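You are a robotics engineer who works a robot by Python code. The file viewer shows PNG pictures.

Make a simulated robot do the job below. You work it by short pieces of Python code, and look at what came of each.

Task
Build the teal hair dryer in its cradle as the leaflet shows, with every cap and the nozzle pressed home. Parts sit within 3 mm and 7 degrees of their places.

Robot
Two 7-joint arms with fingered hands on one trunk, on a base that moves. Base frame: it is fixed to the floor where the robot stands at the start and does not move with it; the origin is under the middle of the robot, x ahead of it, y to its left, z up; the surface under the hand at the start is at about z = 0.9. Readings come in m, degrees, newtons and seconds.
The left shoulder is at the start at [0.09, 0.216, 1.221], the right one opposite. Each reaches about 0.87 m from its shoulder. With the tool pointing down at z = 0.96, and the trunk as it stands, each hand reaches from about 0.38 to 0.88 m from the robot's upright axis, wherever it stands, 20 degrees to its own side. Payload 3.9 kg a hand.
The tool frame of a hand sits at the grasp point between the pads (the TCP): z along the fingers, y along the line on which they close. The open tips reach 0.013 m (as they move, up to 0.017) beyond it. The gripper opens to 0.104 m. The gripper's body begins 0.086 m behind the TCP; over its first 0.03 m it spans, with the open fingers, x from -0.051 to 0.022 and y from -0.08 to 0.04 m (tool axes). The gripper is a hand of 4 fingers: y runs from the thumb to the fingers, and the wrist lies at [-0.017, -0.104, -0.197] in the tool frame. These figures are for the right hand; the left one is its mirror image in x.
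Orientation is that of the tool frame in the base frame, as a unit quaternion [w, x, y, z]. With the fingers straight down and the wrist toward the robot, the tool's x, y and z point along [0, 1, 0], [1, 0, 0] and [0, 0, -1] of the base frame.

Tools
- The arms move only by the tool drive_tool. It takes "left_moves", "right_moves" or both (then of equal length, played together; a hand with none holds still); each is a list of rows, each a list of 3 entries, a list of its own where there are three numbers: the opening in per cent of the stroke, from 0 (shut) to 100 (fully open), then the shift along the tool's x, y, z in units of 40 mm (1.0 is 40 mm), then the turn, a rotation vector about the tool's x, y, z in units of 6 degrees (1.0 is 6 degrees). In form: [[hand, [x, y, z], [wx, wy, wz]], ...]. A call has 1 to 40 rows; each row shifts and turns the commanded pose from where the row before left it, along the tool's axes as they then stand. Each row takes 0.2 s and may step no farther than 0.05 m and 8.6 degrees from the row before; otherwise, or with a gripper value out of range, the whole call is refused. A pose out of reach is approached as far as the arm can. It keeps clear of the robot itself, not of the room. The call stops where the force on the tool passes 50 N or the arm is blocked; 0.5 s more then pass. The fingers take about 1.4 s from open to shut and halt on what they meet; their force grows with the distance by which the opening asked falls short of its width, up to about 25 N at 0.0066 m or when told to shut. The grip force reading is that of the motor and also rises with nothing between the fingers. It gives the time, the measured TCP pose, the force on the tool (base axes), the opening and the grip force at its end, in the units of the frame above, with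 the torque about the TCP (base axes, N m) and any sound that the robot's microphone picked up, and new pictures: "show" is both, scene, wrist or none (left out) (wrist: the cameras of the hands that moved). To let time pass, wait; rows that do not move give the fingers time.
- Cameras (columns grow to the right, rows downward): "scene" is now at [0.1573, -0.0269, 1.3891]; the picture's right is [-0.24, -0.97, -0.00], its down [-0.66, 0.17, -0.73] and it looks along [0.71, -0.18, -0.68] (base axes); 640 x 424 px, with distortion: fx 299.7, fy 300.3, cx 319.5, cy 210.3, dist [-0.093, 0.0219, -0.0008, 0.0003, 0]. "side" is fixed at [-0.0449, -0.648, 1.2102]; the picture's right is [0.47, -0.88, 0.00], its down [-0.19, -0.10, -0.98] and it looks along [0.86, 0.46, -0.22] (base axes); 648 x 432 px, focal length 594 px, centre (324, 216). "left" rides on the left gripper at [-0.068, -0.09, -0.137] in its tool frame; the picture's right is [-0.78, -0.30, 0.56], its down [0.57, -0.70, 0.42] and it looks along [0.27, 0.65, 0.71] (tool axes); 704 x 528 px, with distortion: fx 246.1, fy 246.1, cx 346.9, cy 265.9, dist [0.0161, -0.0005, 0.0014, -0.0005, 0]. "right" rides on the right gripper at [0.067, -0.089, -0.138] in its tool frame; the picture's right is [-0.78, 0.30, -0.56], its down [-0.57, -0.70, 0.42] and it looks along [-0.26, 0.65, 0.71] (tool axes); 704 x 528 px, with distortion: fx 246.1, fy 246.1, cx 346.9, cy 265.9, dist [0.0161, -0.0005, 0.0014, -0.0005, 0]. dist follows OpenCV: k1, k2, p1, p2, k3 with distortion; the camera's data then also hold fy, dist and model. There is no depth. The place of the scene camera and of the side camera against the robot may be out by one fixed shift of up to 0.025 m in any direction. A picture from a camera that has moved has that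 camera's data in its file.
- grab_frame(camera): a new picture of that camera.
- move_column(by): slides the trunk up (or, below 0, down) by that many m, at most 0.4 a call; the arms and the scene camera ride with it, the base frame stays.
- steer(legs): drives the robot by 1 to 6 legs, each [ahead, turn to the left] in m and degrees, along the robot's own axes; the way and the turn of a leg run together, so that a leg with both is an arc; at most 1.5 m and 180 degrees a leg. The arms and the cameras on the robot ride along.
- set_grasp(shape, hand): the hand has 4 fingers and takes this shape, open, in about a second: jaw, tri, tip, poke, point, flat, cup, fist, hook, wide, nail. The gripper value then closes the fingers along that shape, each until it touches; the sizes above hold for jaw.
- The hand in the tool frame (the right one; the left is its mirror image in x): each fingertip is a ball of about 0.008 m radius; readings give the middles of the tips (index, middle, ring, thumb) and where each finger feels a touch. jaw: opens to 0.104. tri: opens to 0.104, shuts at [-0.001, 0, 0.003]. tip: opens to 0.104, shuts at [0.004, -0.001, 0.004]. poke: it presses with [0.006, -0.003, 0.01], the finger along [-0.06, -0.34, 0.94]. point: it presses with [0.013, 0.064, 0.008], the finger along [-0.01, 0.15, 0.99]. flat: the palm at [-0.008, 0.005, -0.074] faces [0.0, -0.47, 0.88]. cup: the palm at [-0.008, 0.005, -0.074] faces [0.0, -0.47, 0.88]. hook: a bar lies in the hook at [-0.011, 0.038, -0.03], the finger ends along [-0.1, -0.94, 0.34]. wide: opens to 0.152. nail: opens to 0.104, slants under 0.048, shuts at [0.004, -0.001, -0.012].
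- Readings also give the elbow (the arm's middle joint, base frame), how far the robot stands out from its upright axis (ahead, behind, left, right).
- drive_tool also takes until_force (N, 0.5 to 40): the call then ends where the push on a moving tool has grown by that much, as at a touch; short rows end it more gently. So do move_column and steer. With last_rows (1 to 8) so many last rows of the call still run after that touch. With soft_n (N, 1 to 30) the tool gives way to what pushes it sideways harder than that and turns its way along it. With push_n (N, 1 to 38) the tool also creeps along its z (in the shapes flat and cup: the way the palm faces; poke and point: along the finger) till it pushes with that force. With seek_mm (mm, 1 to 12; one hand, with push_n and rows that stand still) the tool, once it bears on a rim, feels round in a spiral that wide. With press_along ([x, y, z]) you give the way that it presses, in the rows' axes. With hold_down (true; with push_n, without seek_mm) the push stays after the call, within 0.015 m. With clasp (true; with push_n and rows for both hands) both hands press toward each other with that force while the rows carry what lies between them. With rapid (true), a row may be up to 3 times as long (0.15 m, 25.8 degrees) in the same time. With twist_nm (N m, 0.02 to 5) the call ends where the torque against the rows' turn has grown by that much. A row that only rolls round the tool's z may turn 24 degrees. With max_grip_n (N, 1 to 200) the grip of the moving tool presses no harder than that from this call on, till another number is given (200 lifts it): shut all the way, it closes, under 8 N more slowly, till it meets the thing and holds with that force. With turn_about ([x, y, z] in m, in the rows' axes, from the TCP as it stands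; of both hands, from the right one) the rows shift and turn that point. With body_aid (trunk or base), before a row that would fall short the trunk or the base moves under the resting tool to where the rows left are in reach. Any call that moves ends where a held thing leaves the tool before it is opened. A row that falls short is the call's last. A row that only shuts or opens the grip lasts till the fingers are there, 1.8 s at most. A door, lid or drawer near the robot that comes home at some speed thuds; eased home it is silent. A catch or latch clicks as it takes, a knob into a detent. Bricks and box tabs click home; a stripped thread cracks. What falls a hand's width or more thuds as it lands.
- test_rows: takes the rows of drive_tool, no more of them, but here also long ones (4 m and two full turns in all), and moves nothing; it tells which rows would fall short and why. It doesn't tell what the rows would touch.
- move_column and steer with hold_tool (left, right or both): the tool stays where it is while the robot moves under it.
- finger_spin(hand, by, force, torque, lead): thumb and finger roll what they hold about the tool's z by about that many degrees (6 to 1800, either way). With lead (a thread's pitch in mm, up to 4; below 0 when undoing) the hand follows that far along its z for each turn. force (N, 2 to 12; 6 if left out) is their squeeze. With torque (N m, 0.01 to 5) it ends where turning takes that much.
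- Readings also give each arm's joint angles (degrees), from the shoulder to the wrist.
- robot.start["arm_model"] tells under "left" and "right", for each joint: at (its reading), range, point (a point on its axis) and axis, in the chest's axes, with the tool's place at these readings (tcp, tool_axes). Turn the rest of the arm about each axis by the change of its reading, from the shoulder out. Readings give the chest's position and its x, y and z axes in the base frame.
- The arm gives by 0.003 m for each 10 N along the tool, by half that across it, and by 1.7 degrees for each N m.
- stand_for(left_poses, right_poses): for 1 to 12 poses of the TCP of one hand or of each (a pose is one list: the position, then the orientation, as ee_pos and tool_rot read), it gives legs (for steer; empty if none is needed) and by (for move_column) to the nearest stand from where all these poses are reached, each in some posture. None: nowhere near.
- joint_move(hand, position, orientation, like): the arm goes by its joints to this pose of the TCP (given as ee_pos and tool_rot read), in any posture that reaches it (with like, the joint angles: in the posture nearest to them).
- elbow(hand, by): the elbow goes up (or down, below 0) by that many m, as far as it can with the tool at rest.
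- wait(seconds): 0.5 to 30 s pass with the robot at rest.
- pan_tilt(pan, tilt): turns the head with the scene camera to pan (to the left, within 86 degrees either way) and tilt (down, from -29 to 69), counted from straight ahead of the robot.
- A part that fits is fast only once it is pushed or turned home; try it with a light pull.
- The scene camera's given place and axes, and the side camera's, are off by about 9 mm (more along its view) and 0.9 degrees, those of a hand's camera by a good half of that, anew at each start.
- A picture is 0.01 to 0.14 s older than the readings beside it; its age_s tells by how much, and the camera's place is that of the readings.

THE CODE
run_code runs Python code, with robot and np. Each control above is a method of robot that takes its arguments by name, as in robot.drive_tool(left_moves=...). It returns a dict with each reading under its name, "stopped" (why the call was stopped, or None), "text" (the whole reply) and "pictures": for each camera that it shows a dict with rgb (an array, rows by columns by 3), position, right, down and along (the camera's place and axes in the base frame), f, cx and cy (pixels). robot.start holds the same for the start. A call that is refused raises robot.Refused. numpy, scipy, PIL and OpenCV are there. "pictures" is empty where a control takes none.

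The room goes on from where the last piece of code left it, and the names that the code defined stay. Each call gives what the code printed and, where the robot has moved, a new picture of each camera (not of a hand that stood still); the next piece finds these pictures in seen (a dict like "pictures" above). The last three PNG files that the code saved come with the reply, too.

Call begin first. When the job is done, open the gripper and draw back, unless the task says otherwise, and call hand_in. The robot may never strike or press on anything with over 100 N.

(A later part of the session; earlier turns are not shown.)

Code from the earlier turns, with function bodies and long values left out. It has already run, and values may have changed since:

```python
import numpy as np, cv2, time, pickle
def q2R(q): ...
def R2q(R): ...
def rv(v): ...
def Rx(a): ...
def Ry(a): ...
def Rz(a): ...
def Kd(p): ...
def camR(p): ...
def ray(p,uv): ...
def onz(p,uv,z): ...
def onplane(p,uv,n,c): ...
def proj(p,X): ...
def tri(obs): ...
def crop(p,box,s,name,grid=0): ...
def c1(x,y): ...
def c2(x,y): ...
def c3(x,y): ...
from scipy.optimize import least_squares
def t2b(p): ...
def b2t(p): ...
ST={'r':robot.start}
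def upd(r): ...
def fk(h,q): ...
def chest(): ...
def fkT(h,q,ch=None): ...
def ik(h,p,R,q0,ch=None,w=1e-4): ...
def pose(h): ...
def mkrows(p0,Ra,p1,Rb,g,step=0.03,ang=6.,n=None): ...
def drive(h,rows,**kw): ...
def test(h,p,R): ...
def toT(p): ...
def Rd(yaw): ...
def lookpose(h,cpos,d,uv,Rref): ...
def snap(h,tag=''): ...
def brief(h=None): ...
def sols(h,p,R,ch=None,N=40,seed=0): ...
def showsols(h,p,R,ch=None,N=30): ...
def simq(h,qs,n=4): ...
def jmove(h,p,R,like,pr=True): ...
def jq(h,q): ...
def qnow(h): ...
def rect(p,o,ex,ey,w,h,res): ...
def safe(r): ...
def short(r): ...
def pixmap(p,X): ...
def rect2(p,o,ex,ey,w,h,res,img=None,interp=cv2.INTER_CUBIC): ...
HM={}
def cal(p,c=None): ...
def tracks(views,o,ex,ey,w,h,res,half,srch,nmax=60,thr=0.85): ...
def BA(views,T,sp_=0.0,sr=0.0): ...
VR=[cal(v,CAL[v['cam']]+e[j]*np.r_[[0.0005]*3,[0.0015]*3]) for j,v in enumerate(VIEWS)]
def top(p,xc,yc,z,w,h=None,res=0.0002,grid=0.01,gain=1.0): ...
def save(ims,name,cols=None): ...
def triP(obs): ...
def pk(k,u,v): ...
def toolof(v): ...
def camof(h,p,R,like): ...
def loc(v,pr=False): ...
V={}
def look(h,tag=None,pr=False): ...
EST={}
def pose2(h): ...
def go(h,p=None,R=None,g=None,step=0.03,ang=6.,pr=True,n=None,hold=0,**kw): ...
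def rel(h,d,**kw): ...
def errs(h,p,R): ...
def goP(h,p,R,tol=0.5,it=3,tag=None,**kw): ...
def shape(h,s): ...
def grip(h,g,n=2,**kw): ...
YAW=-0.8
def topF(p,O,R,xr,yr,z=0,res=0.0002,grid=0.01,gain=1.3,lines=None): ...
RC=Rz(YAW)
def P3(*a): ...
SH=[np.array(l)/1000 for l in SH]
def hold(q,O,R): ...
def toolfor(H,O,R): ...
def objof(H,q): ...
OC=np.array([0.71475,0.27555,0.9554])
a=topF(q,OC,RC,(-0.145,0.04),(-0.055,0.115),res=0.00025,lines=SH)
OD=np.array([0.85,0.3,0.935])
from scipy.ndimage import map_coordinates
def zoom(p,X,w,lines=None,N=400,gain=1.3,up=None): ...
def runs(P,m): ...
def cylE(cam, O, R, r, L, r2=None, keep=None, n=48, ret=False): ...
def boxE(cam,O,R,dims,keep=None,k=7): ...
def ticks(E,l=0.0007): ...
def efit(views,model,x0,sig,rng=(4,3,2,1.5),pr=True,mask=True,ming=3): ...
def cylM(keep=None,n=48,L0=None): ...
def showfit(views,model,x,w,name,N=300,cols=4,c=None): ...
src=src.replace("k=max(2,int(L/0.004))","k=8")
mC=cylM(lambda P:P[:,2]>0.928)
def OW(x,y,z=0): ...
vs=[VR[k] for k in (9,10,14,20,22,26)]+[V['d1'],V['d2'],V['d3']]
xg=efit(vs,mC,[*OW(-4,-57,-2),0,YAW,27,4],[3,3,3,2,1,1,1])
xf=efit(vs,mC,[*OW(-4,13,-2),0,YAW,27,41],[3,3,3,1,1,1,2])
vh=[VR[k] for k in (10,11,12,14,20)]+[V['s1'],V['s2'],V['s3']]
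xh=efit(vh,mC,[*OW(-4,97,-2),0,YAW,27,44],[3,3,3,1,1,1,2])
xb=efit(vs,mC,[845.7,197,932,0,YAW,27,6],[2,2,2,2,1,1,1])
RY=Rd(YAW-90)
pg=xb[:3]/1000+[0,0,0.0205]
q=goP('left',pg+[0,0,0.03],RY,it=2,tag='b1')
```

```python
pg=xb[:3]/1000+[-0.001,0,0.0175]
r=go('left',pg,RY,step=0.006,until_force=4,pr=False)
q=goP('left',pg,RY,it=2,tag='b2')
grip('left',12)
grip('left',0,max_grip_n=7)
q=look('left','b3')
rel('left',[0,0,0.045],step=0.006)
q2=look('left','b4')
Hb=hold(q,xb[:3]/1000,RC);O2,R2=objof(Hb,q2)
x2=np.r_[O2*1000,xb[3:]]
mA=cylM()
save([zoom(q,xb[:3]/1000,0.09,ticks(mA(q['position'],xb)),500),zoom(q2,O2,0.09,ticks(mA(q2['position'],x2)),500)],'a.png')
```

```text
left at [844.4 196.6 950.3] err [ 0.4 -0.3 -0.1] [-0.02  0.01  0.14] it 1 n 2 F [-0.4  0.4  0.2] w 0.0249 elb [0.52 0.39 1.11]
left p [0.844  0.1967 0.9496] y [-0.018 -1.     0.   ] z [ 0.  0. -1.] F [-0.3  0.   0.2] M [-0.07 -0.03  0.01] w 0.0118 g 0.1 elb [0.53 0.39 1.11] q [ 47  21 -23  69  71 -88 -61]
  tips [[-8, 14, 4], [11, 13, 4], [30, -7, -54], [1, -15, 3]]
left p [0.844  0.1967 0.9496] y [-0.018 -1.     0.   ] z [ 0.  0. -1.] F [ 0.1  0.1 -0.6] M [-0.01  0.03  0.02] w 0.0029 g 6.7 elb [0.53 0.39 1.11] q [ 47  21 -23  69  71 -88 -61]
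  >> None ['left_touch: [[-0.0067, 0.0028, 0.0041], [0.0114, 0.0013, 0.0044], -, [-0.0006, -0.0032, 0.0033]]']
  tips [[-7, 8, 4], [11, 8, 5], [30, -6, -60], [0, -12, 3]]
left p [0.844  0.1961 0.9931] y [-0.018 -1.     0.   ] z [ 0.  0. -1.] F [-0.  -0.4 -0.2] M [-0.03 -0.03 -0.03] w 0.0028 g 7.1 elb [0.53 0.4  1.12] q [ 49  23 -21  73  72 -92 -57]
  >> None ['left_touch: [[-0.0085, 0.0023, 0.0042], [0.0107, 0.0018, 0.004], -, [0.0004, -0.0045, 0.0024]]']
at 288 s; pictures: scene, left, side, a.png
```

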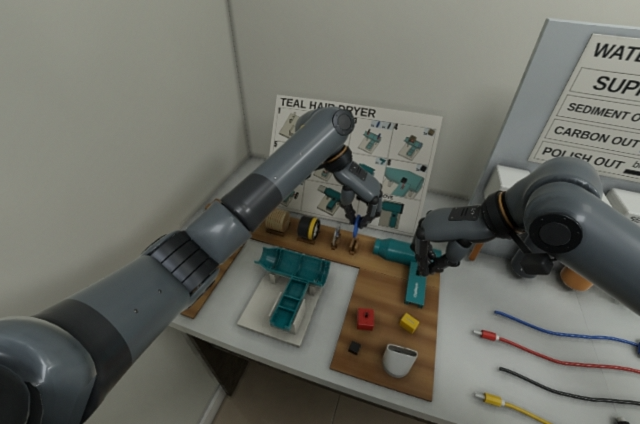

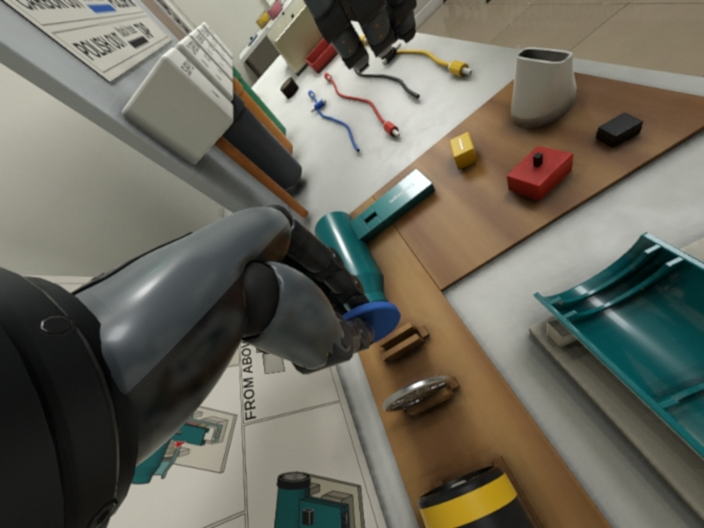

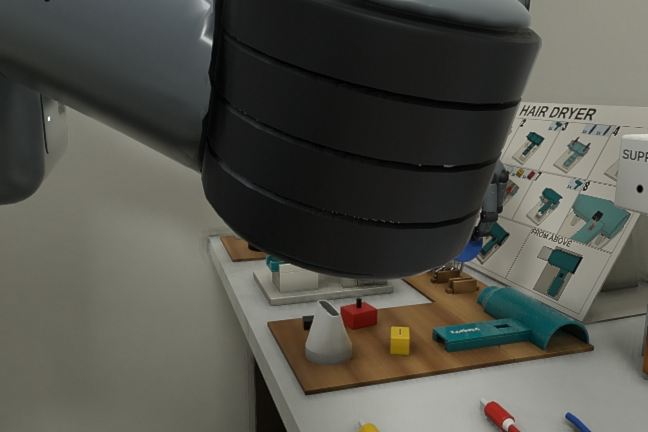

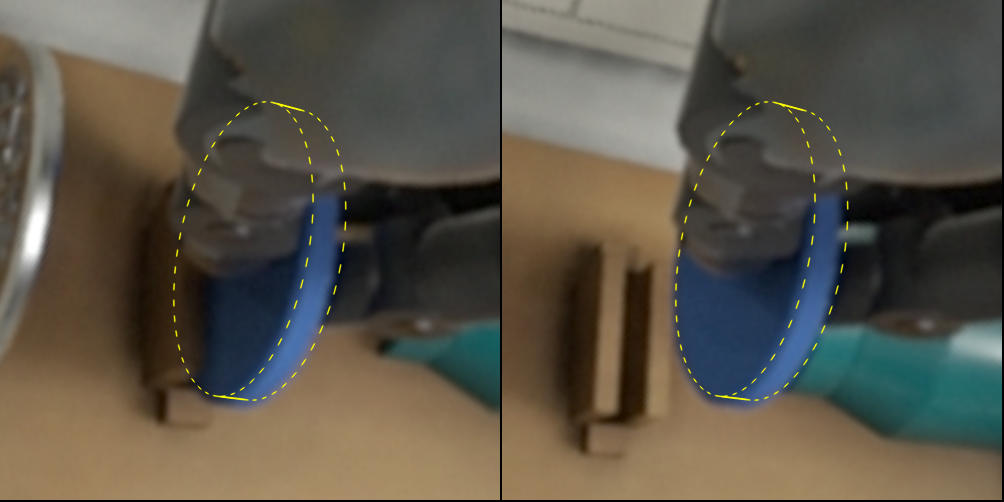

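```python
Ob=OC+RC@P3(0,-31.5,0)
pt,Rt_=toolfor(Hb,Ob,RC)
go('left',pose2('left')[0]+[0,0,0.045],step=0.015,pr=False)
go('left',pt+[0,0,0.06],Rt_,step=0.02)
pr_=np.array([0.625,0.146,1.01]);qq,e_=ik('right',pr_,Rd(-20),qnow('right'));print(np.round(qq),e_,fkT('right',qq)[2][3])
go('right',[0.66,0.08,1.06],Rd(20))
go('right',pr_,Rd(-20))
q=goP('left',pt+[0,0,0.03],Rt_,step=0.01,tag='b5',it=2)
qr=look('right','b6',pr=True)
O2,R2=objof(Hb,q);x2=np.r_[O2*1000,xb[3:]]
SH3=lambda O,R:[O+np.c_[l,np.zeros(len(l))]@R.T for l in SH]
save([zoom(v,Ob+[0,0,0.015],0.11,ticks(mA(v['position'],x2))+SH3(OC,RC),650) for v in (q,qr)],'a.png')
```

```text
left p [0.7122 0.242  1.0333] y [-0.016 -1.     0.003] z [-0.001 -0.003 -1.   ] F [ 0.3 -0.6  0. ] M [ 0.03 -0.03 -0.01] w 0.0027 g 6.9 elb [0.44 0.48 1.08] q [ 28  35 -14 113  79 -98 -42]
  >> None ['left_touch: [[-0.0062, 0.0018, 0.0031], [0.0108, 0.0021, 0.0037], -, [0.0002, -0.0042, 0.0033]]']
[  67.   31.  -82.  129.   38. -113.  125.] 0.00018151442258354457 [ 0.5692 -0.1812  1.1904]
right p [0.6609 0.081  1.059 ] y [0.942 0.335 0.003] z [ 0.002  0.001 -1.   ] F [ 0.3 -0.4 -0.2] M [-0.01  0.01 -0.01] w 0.0 g 25.3 elb [ 0.49 -0.29  1.15] q [ 42  49 -54 140  32 -90  65]
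  >> None ['left_touch: [[-0.0069, 0.0018, 0.0025], [0.0106, 0.002, 0.0043], -, [0.0005, -0.0043, 0.003]]']
right p [0.6261 0.1453 1.01  ] y [ 0.94  -0.34   0.004] z [ 0.003 -0.002 -1.   ] F [-0.9 -0.1 -0.5] M [-0.04  0.01  0.  ] w 0.0 g 25.0 elb [ 0.56 -0.18  1.17] q [  62   30  -80  128   34 -115  122]
  >> None ['left_touch: [[-0.0073, 0.0025, 0.0039], [0.0105, 0.0024, 0.0041], -, [0.0005, -0.0041, 0.0025]]']
left at [ 712.8  245.  1003.9] err [ 0.4 -0.6 -1.3] [ 0.21 -0.23 -0.21] it 1 n 9 F [0.2 0.6 0.2] w 0.0036 elb [0.43 0.48 1.07]
loc right 42 res 0.03 [ 1.5  1.6 -0.7 -0.5  0.8  0.8]
at 304 s; pictures: scene, right, left, side, a.png
```

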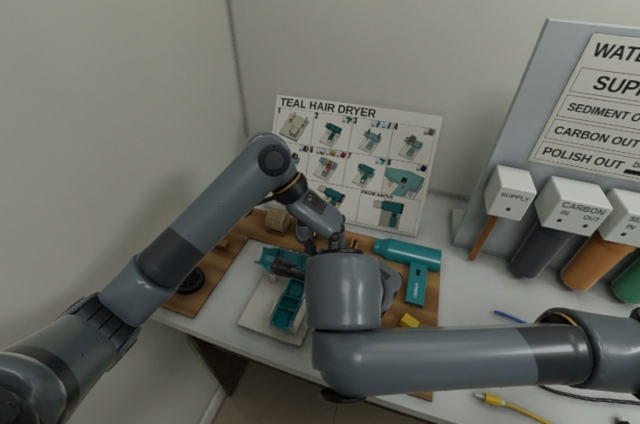

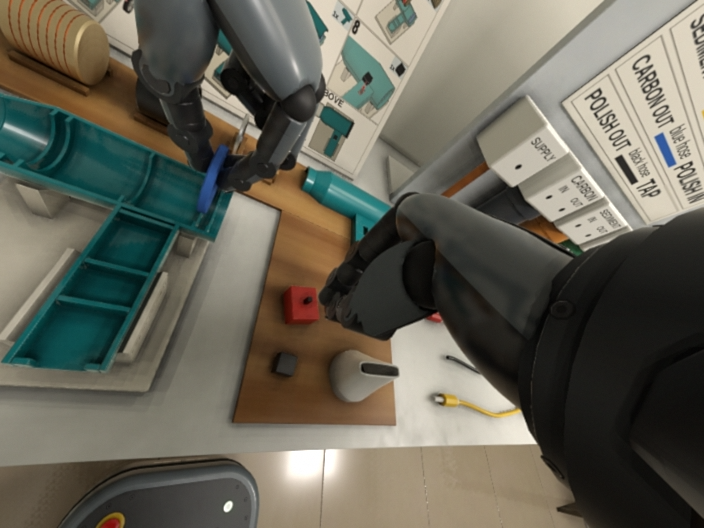

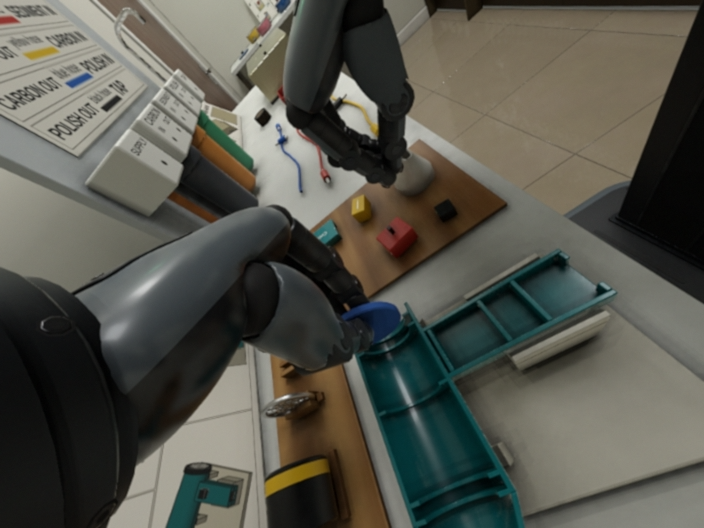

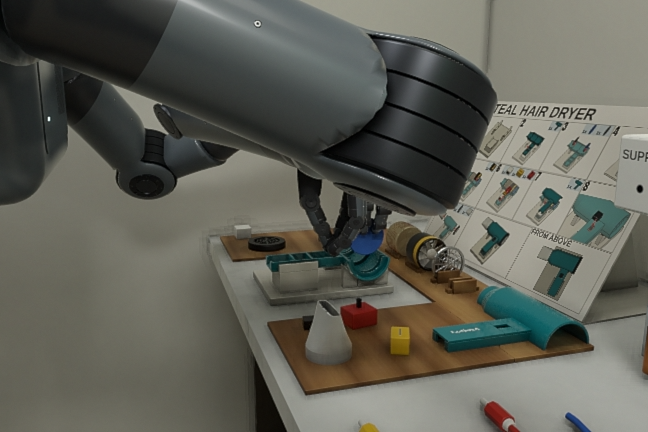

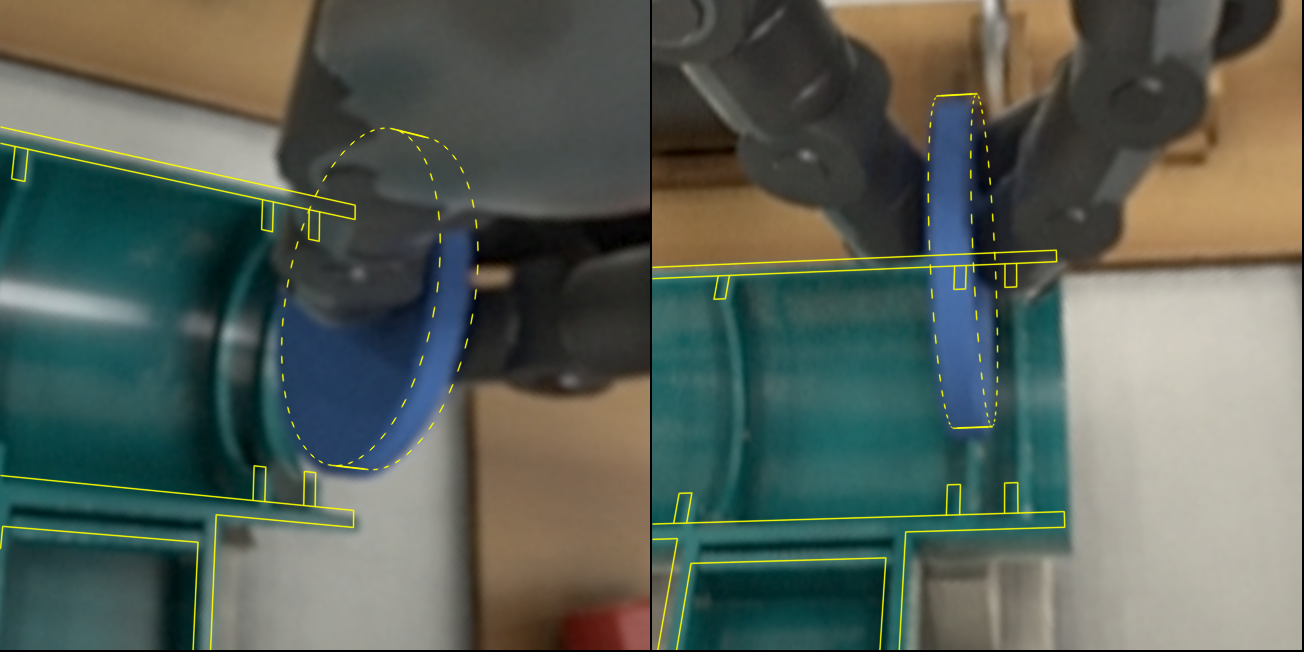

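```python
src=r'''
def polyE(lines,sp_=0.003,mg=0.0012):
    P=[];T=[]
    for l in lines:
        l=np.array(l,float)
        if l.shape[1]==2: l=np.c_[l,np.zeros(len(l))]
        for a,b in zip(l[:-1],l[1:]):
            L_=np.linalg.norm(b-a)
            if L_<0.004: continue
            t=(b-a)/L_
            for s in np.linspace(mg,L_-mg,max(2,int(L_/sp_))): P.append(a+t*s);T.append(t)
    return np.array(P),np.array(T)
SP,STn=polyE(SH)
def shellM(keep=None):
    def m(cam,x):
        R=rv(x[3:6])@RC;M=np.ones(len(SP),bool) if keep is None else keep(SP)
        return x[:3]/1000+SP@R.T,STn@R.T,M
    return m
def warpview(v,O1,R1,O0,R0_):
    D=R0_@R1.T;q=dict(v);q['position']=O0+D@(v['position']-O1)
    for k in('right','down','along'): q[k]=D@v[k]
    q['tp'],q['tR']=toolof(q);return q
def reloc(v,keep=None,setest=False,pr=True):
    x=efit([v],shellM(keep),np.r_[OC*1000,0,0,0],[.6,.6,.4,.1,.1,.12],rng=(1.5,1.2,1.0),pr=False,ming=2)
    if pr: print('reloc',v['cam'],np.round(x-np.r_[OC*1000,0,0,0],2))
    q=warpview(v,x[:3]/1000,rv(x[3:])@RC,OC,RC)
    if setest: EST[v['cam']]=(ST['r'][v['cam']+'_ee_pos'],q['tp'],q['tR'])
    return q
def inC(x): return np.round(RC.T@(np.array(x[:3])-OC*1000),2)
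'''
open('h8.py','w').write(src); exec(src)
xs=efit([V['c1'],V['b6'],V['b5'],V['d3']],shellM(),np.r_[OC*1000,0,0,0],[1,1,1,.5,.5,.5],rng=(1.5,1.2,1.0),ming=2)
q=reloc(V['b5'],setest=True);qr=reloc(V['b6'])
x2=efit([q,qr],mA,x2,[2,2,2,2,2,.3,.2],rng=(2,1.5,1.2));print(inC(x2))
save([zoom(v,Ob+[0,0,0.015],0.11,ticks(mA(v['position'],x2))+SH3(OC,RC),650) for v in (q,qr)],'a.png')
```

```text
fit [713.88 274.62 955.12   0.06  -0.19   0.09] n [311, 341, 351, 49] res 0.32
reloc left [-1.3  -0.9   0.46 -0.16 -0.05  0.01]
reloc right [-1.15 -1.23  0.1  -0.02 -0.25 -0.04]
fit [714.86 245.6  985.    -1.16  -1.41  27.24   6.29] n [29, 60] res 0.23
[  0.53 -29.95  29.6 ]
at 304 s; pictures: a.png
```

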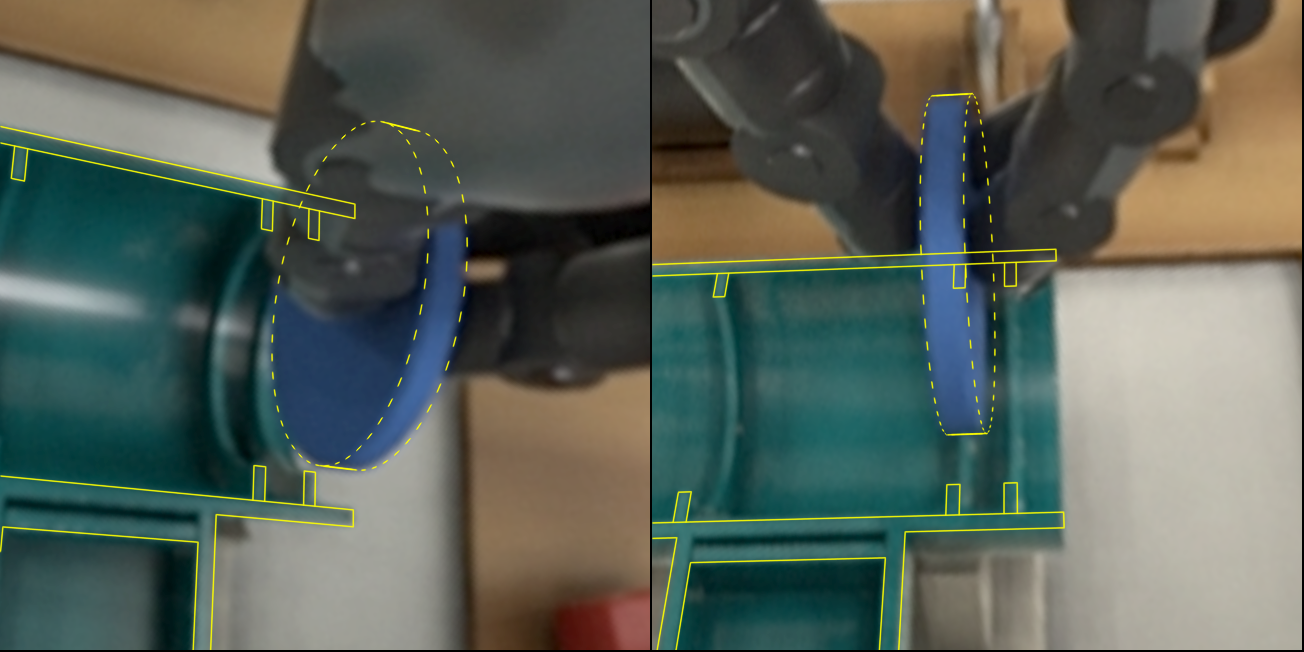

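```python
OC=xs[:3]/1000*0.5+0.5*(OC+P3(-1.2,-1.05,0));print(OC)
q=reloc(V['b5'],setest=True);qr=reloc(V['b6'])
x2=efit([q,qr],mA,x2-[1,1,0,0,0,0,0],[2,2,2,2,2,.3,.2],rng=(2,1.5,1.2));print(inC(x2))
Hb=hold(q,x2[:3]/1000,Rz(x2[4])@Rx(x2[3]))
Ob=OC+RC@P3(0,-31.5,0);pt,Rt_=toolfor(Hb,Ob,RC)
go('left',pt+[0,0,0.020],Rt_,step=0.005)
q=reloc(look('left','b7'),setest=True);qr=reloc(look('right','b8'))
O2,R2=objof(Hb,q);x2=efit([q,qr],mA,np.r_[O2*1000,0,YAW,x2[5:]],[2,2,2,2,2,.3,.2],rng=(2,1.5,1.2));print(inC(x2))
save([topF(qr,OC,RC,(-0.04,0.05),(-0.055,-0.01),res=0.0001,grid=0.005,gain=1.6),topF(V['c1'],OC,RC,(-0.04,0.05),(-0.055,-0.01),res=0.0001,grid=0.005,gain=1.6),topF(V['c1'],OC,RC,(-0.04,0.05),(0.05,0.095),res=0.0001,grid=0.005,gain=1.6)],'a.png')
```

```text
[0.7137 0.2746 0.9553]
reloc left [-0.26  0.08  0.56 -0.08 -0.08  0.03]
reloc right [-0.04 -0.19  0.14 -0.02 -0.3  -0.03]
fit [713.11 245.25 986.     0.18  -0.47  26.85   5.97] n [28, 69] res 0.25
[ -0.2  -29.32  30.74]
left p [0.7127 0.2444 0.9933] y [-0.022 -1.     0.002] z [-0.006 -0.002 -1.   ] F [ 0.8 -0.1  0. ] M [-0.01 -0.06  0.  ] w 0.0031 g 6.3 elb [0.43 0.48 1.07] q [ 25  35 -16 111  77 -95 -46]
  >> None ['left_touch: [[-0.0082, 0.0023, 0.0033], [0.0115, 0.0013, 0.0044], -, [-0.0008, -0.004, 0.0032]]']
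reloc left [ 0.44  0.33  0.03 -0.04 -0.08 -0.07]
reloc right [ 0.16 -0.25  0.02 -0.06 -0.35 -0.05]
fit [712.65 244.   977.03   1.02  -1.15  26.82   6.01] n [28, 71] res 0.24
[ -0.63 -30.57  21.77]
at 309 s; pictures: scene, left, side, a.png
```

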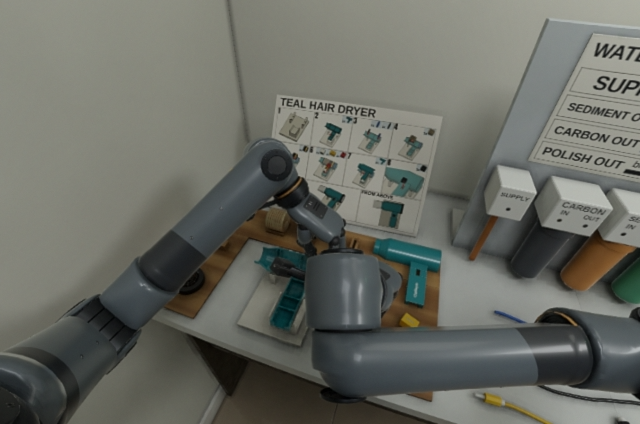

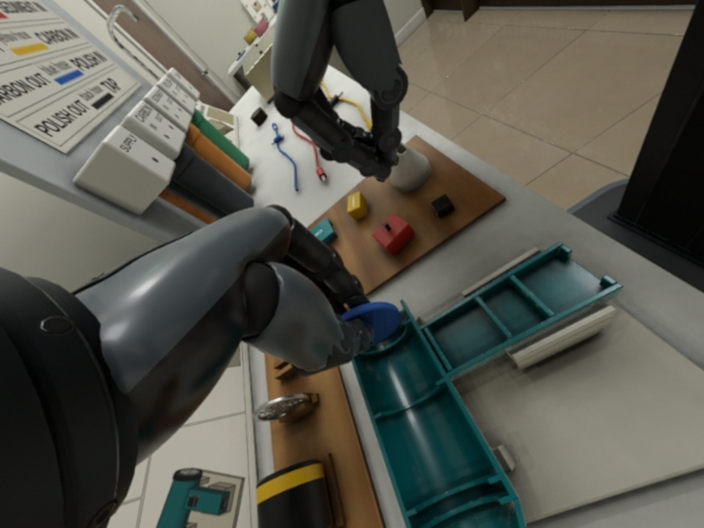

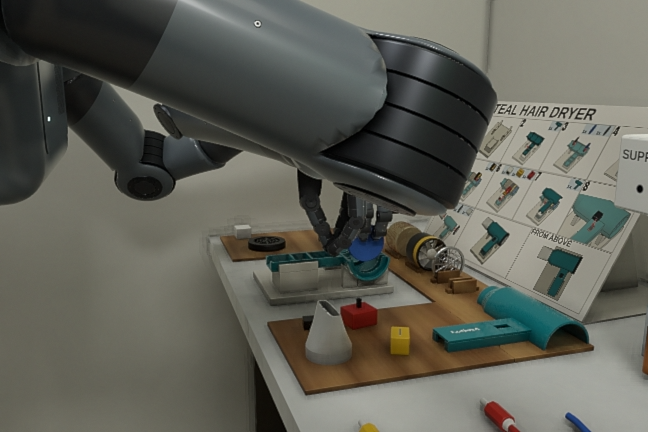

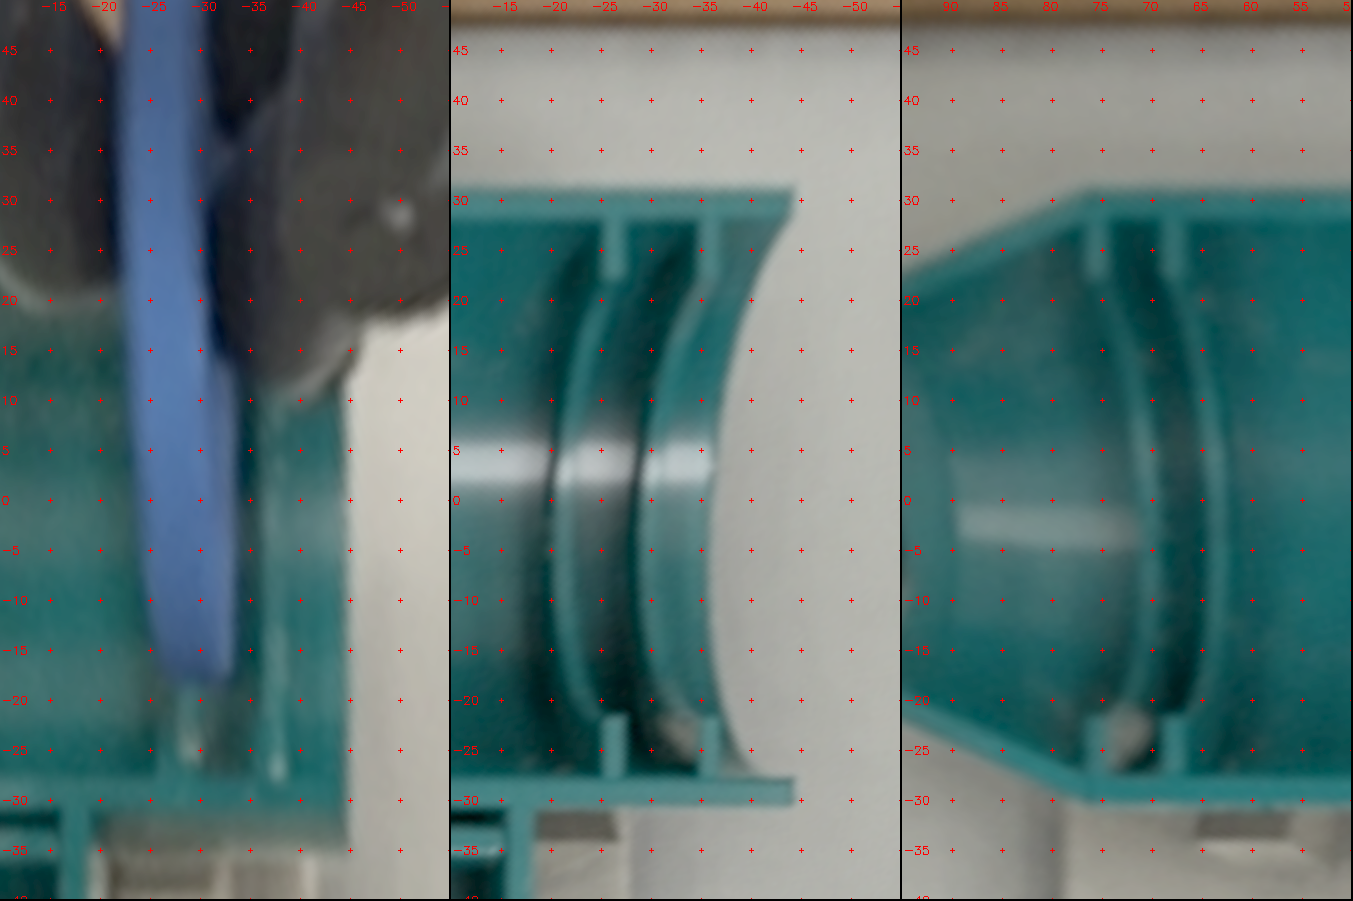

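```python
rel('left',RC@P3(0.6,-0.8,-3),pr=False)
qr=reloc(look('right','b8'));q=reloc(look('left','b7'),setest=True)
x2=efit([q,qr],mA,x2+[0.6,-0.8,-3,0,0,0,0],[1,1,1,1,1,.1,.1],rng=(1.5,1.2));print(inC(x2))
d_=np.array([0,-31.2,-2.0])-inC(x2);print(d_)
if abs(d_[1])>0.4: rel('left',RC@P3(0,d_[1],0),pr=False)
r=rel('left',P3(0,0,d_[2]),step=0.002,until_force=2.5)
qr=reloc(look('right','b8'));q=reloc(look('left','b7'),setest=True)
O2,R2=objof(Hb,q);x2=efit([q,qr],cylM(lambda P:P[:,2]>OC[2]),np.r_[O2*1000,0,YAW,x2[5:]],[2,2,2,2,2,.1,.1],rng=(2,1.5,1.2));print(inC(x2))
save([zoom(v,Ob+[0,0,0.005],0.11,ticks(mA(v['position'],x2)),650) for v in (q,qr)],'a.png')
```

```text
reloc right [ 0.16 -0.17  0.12 -0.16 -0.4  -0.05]
reloc left [ 0.4   0.42 -0.38 -0.21 -0.2  -0.07]
fit [712.52 243.05 973.22   0.94   0.82  26.88   6.05] n [28, 81] res 0.35
[ -0.76 -31.53  17.96]
[  0.76   0.33 -19.96]
left p [0.7132 0.2436 0.9716] y [-0.025 -1.     0.003] z [-0.003 -0.003 -1.   ] F [-0.2 -0.2  0.7] M [-0.01 -0.01 -0.01] w 0.0042 g 7.1 elb [0.42 0.47 1.06] q [ 24  34 -17 110  75 -93 -48]
  >> stopped in row 10 (left hand): the force on the tool changed by as much as was asked; the commanded pose now lies on the row's line, as far along as the tool got ['left_touch: [[-0.0075, 0.0017, 0.0024], [0.0109, 0.0007, 0.0038], -, [0.0, -0.0035, 0.0026]]', "stopped in row 10 (left hand): the force on the tool changed by as much as was asked; the commanded pose now lies on the row's line, as far along as the tool got"]
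reloc right [ 0.32  0.16  0.04 -0.05 -0.36  0.05]
reloc left [ 0.74  1.07  0.02 -0.01 -0.06 -0.04]
fit [714.01 243.97 953.89   1.1   -0.68  26.88   6.06] n [5, 46] res 0.27
[  0.72 -30.59  -1.37]
at 320 s; pictures: scene, left, side, a.png
```

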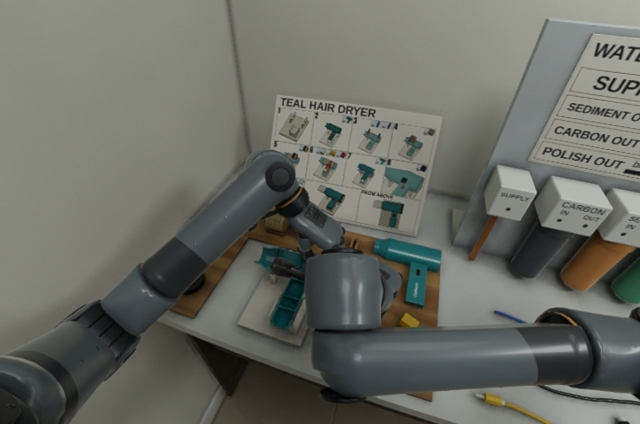

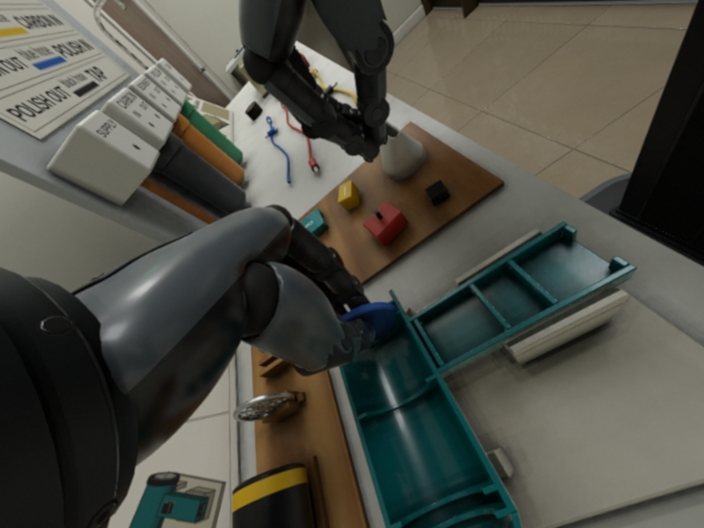

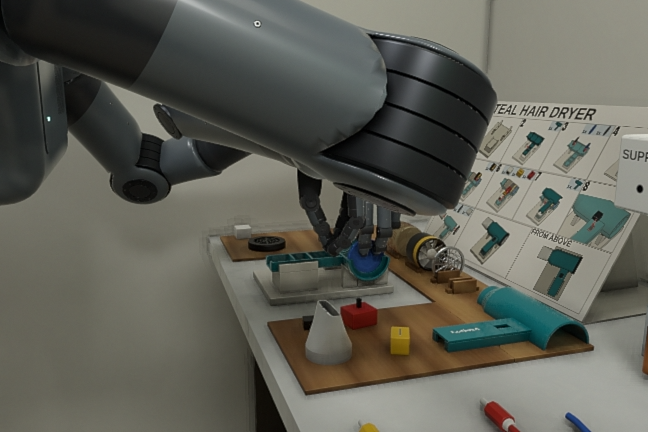

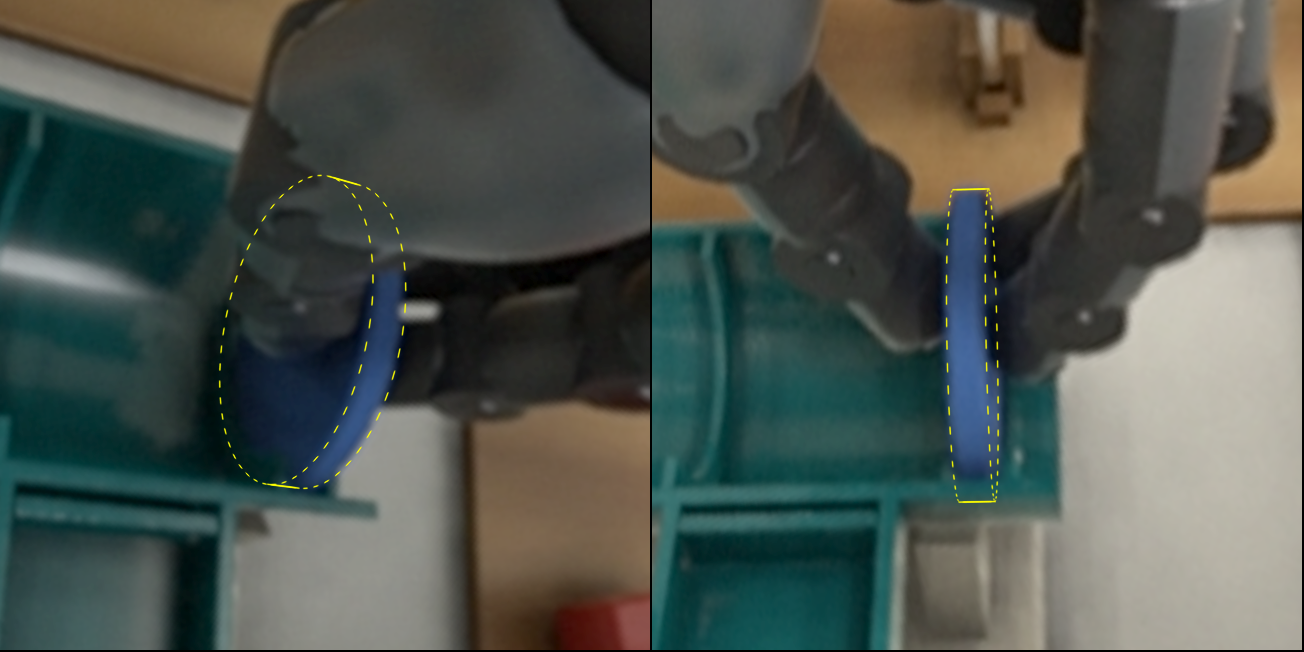

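```python
grip('left',18,n=3)
rel('left',[0,0,0.06],step=0.012,pr=False)
grip('left',22)
pg=xg[:3]/1000+[-0.0005,0,0.0175]
go('left',pg+[0,0,0.08],RY,pr=False)
q=goP('left',pg+[0,0,0.028],RY,it=2,step=0.015)
xg2=efit([q],mC,xg,[1,1,.3,.3,.3,.1,.1],rng=(2,1.5))
pg=xg2[:3]/1000+[-0.0005,0,0.0175]
r=go('left',pg,RY,step=0.006,until_force=4,pr=False)
q=goP('left',pg,RY,it=2,tag='g2')
qr=look('right','g3')
save([zoom(qr,Ob,0.11,None,500),zoom(q,xg2[:3]/1000,0.11,ticks(mA(q['position'],xg2)),500)],'a.png')
```

```text
left p [0.7132 0.2437 0.9713] y [-0.022 -1.     0.003] z [-0.003 -0.003 -1.   ] F [ 0.6  1.1 -0.5] M [0.   0.01 0.02] w 0.0185 g 0.1 elb [0.42 0.48 1.07] q [ 24  34 -17 110  75 -93 -48]
  tips [[-7, 17, 3], [11, 17, 4], [29, -8, -55], [0, -18, 3]]
left p [0.7128 0.2431 1.0309] y [-0.022 -1.     0.003] z [-0.003 -0.003 -1.   ] F [ 0.1 -0.3 -0.3] M [-0.03  0.02  0.  ] w 0.0225 g 0.0 elb [0.44 0.48 1.08] q [ 28  36 -14 113  80 -98 -42]
  tips [[-9, 20, 4], [12, 19, 4], [29, -8, -55], [1, -20, 3]]
left at [845.8 242.9 978.2] err [ 0.  -0.5 -0.2] [ 0.18 -0.17 -0.39] it 1 n 16 F [ 0.3 -0.6 -0.2] w 0.0225 elb [0.52 0.42 1.13]
fit [845.95 242.44 932.47  -0.66  -1.06  26.22   3.97] n [19] res 0.15
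left at [845.1 241.7 949.1] err [0.3 0.7 0.8] [-0.34 -0.37  0.09] it 1 n 15 F [-0.5  0.1 -1. ] w 0.0225 elb [0.52 0.41 1.12]
at 341 s; pictures: scene, left, side, a.png
```

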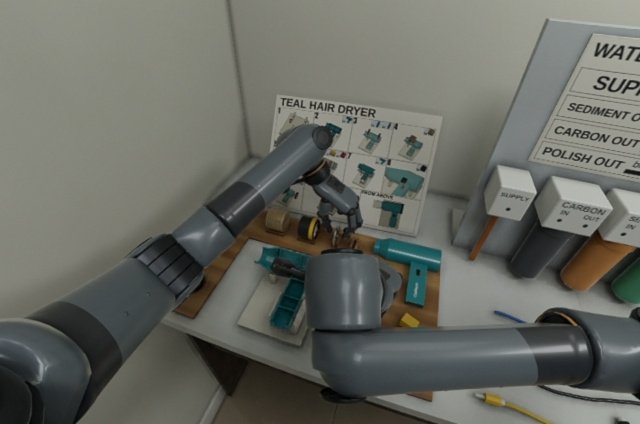

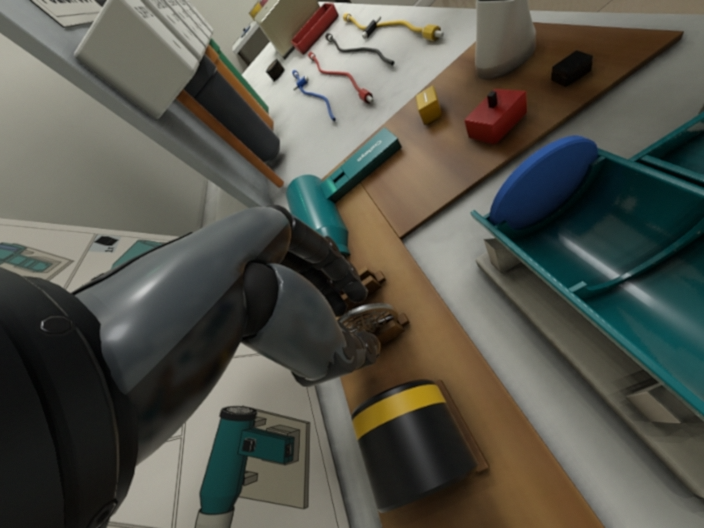

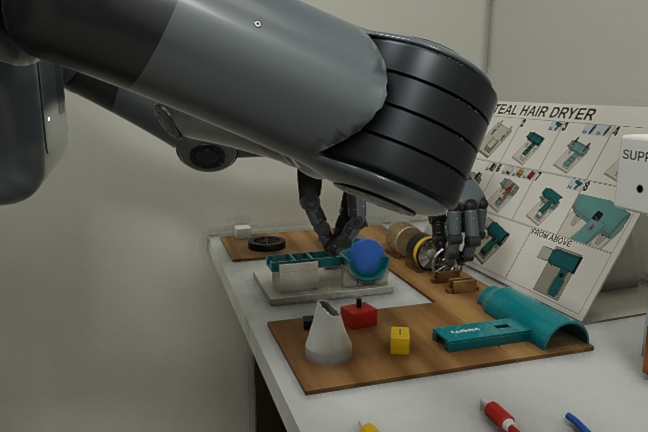

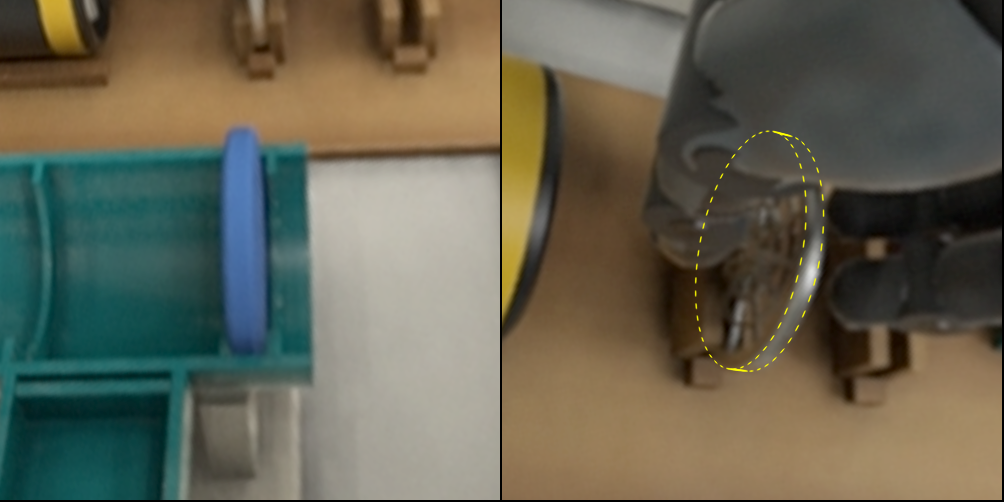

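```python
grip('left',10)
grip('left',0,max_grip_n=7)
q=look('left','g4');Hg=hold(q,xg2[:3]/1000,RC)
rel('left',[0,0,0.045],step=0.006)
q2=look('left','g5');O2,R2=objof(Hg,q2);x2=np.r_[O2*1000,xg2[3:]]
a=zoom(q2,O2,0.09,ticks(mA(q2['position'],x2)),450)
Og=OC+RC@P3(0,71.7,0);pt,Rt_=toolfor(Hg,Og,RC)
rel('left',[0,0,0.045],step=0.015,pr=False)
go('left',pt+[0,0,0.06],Rt_,step=0.02)
go('right',(0.62,0.225,1.01),Rd(-8))
q=goP('left',pt+[0,0,0.026],Rt_,step=0.01,tag='g6',it=1)
q=reloc(q,setest=True);qr=reloc(look('right','g7',pr=True))
O2,R2=objof(Hg,q);x2=efit([q,qr],mA,np.r_[O2*1000,0,YAW,xg2[5:]],[1.5,1.5,1.5,1.5,1,.2,.1],rng=(2,1.5,1.2));print(inC(x2))
save([a]+[zoom(v,Og+[0,0,0.015],0.1,ticks(mA(v['position'],x2))+SH3(OC,RC),500) for v in (q,qr)],'a.png')
```

```text
left p [0.844  0.2412 0.9477] y [-0.019 -1.    -0.005] z [-0.008  0.005 -1.   ] F [-1.  -0.4  0.1] M [ 0.01 -0.01  0.01] w 0.0125 g 0.0 elb [0.52 0.41 1.12] q [ 47  27 -23  69  75 -89 -64]
  tips [[-7, 13, 4], [11, 14, 3], [29, -8, -55], [0, -15, 3]]
left p [0.844  0.2413 0.9477] y [-0.019 -1.    -0.005] z [-0.008  0.005 -1.   ] F [ 0.7 -0.2  0.1] M [ 0.    0.01 -0.02] w 0.0 g 6.8 elb [0.52 0.41 1.12] q [ 47  27 -23  69  75 -89 -64]
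  >> None ['left_touch: [[-0.0074, 0.0019, 0.0037], [0.0106, 0.0013, 0.0044], -, [-0.0003, -0.002, 0.0035]]']
  tips [[-7, 8, 4], [12, 6, 4], [30, -7, -58], [0, -10, 2]]
left p [0.8432 0.2415 0.9945] y [-0.019 -1.    -0.005] z [-0.008  0.005 -1.   ] F [-0.3 -0.8 -0.4] M [-0.04  0.01 -0.01] w 0.0005 g 6.9 elb [0.53 0.42 1.13] q [ 49  28 -21  73  76 -93 -60]
  >> None ['left_touch: [[-0.0078, 0.0028, 0.0034], [0.0106, 0.0007, 0.0037], -, [0.0006, -0.0021, 0.0034]]']
left p [0.7139 0.3469 1.0301] y [-0.014 -1.    -0.004] z [ 0.     0.004 -1.   ] F [-0.5 -0.9 -0.3] M [-0.   -0.01 -0.02] w 0.0012 g 6.8 elb [0.41 0.52 1.1 ] q [  24   46   -6  109   89 -100  -52]
  >> None ['left_touch: [[-0.0082, 0.002, 0.0026], [0.0107, 0.0002, 0.0038], -, [0.0011, -0.0031, 0.0035]]']
right p [0.6187 0.2256 1.0098] y [ 0.99  -0.142  0.005] z [ 0.004 -0.005 -1.   ] F [-0.4  0.2  0.2] M [0.01 0.04 0.04] w 0.0 g 24.6 elb [ 0.59 -0.12  1.24] q [  80   22  -88  120   44 -102  124]
  >> None ['left_touch: [[-0.0078, 0.0022, 0.0031], [0.0103, -0.0003, 0.004], -, [0.0007, -0.0035, 0.0028]]']
left at [715.2 344.4 998.6] err [-1.3  1.4 -0.6] [-0.04  0.24 -0.04] it 0 n 8 F [-0.6 -0.5 -0.1] w 0.0005 elb [0.41 0.52 1.1 ]
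reloc left [ 0.93  0.42 -0.11 -0.62 -0.45  0.04]
loc right 117 res 0.03 [ 0.6 -0.1  0.2 -0.2  0.9 -2. ]
reloc right [ 0.64  0.64  0.28 -0.56 -0.66  0.12]
fit [715.23 343.37 983.37   0.31  -0.76  27.33   3.99] n [22, 50] res 0.27
[ 0.55 68.82 28.12]
at 359 s; pictures: scene, right, left, side, a.png
```

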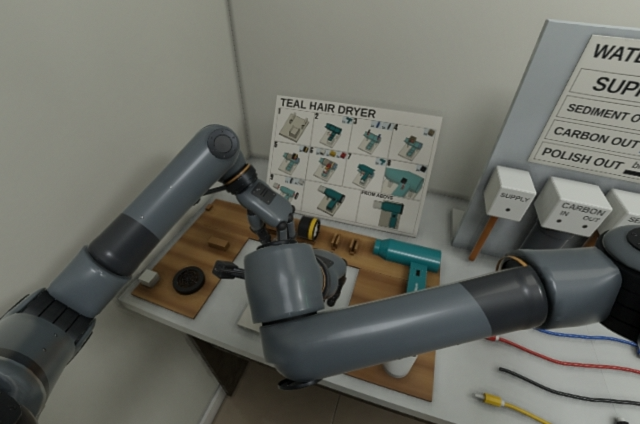

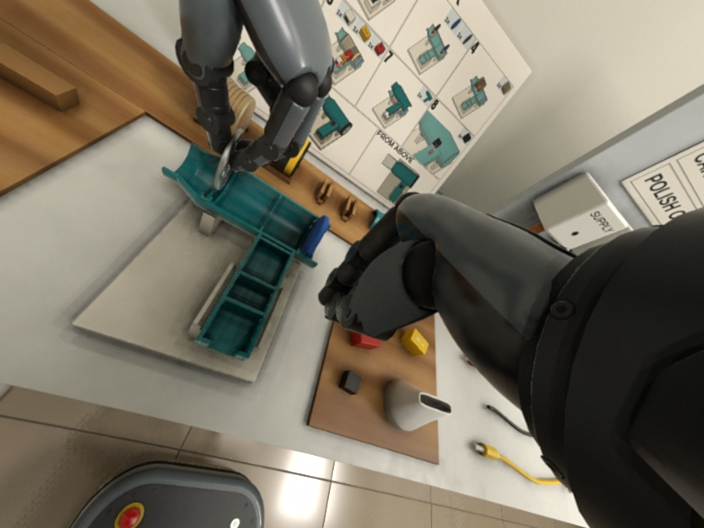

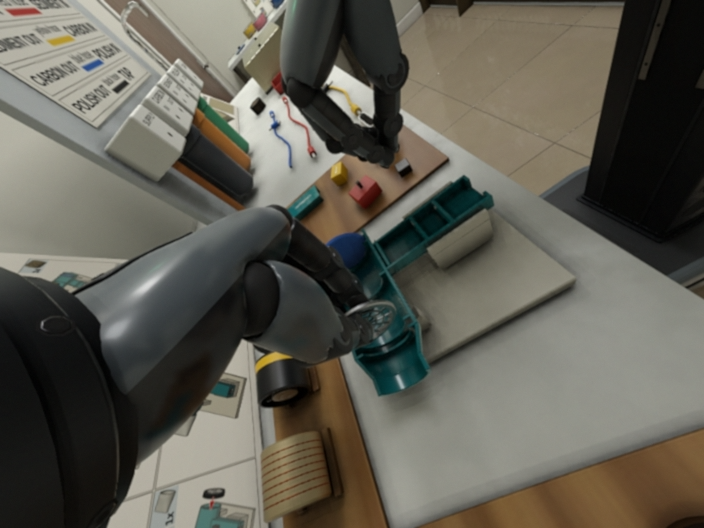

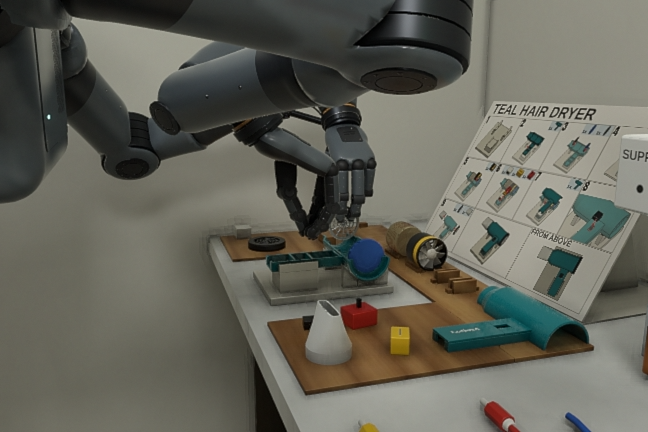

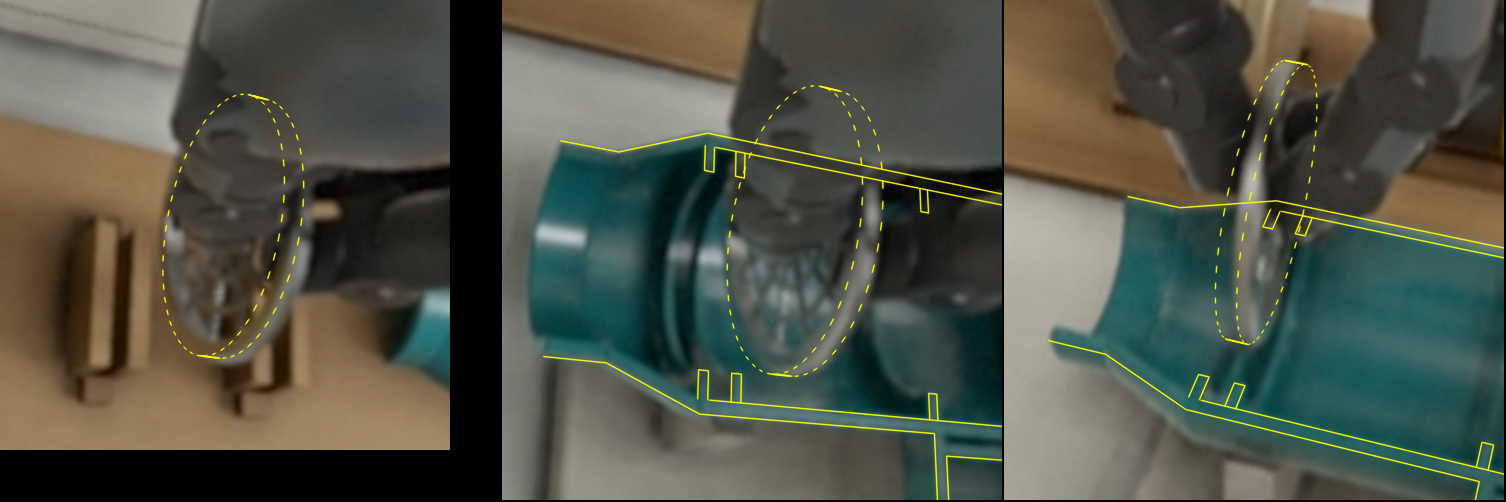

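```python
def reloc(v,keep=None,setest=False,pr=True):
    x=efit([v],shellM(keep),np.r_[OC*1000,0,0,0],[.6,.6,.05,.005,.005,.03],rng=(1.2,1.0),pr=False,ming=2)
    if pr: print('reloc',v['cam'],np.round(x-np.r_[OC*1000,0,0,0],2))
    q=warpview(v,x[:3]/1000,rv(x[3:])@RC,OC,RC)
    if setest: EST[v['cam']]=(ST['r'][v['cam']+'_ee_pos'],q['tp'],q['tR'])
    return q
rel('left',RC@P3(-0.5,2.6,-8),step=0.005)
q=reloc(look('left','g8'),setest=True);qr=reloc(look('right','g9'))
O2,R2=objof(Hg,q);x2=efit([q,qr],mA,np.r_[O2*1000,0,YAW,27,4],[1.5,1.5,1.5,1.5,1,.2,.1],rng=(2,1.5,1.2));print(inC(x2))
save([topF(v,OC,RC,(-0.04,0.05),(0.045,0.095),res=0.0001,grid=0.005,gain=1.6) for v in(q,qr)],'a.png')
```

```text
left p [0.7131 0.3458 0.9908] y [-0.016 -1.    -0.005] z [-0.004  0.005 -1.   ] F [-0.5  0.2 -0.3] M [-0.01  0.    0.  ] w 0.0 g 6.9 elb [0.4  0.52 1.1 ] q [ 21  45  -8 107  86 -96 -56]
  >> None ['left_touch: [[-0.008, 0.0017, 0.0043], [0.0111, 0.0004, 0.0037], -, [0.0004, -0.0028, 0.0034]]']
reloc left [ 0.45  0.61 -0.02 -0.   -0.    0.08]
reloc right [ 0.07  0.77  0.62 -0.   -0.    0.16]
fit [718.11 346.18 971.55  -0.57  -4.78  27.5    4.  ] n [15, 51] res 0.35
[ 3.39 71.67 16.3 ]
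at 365 s; pictures: scene, left, side, a.png
```

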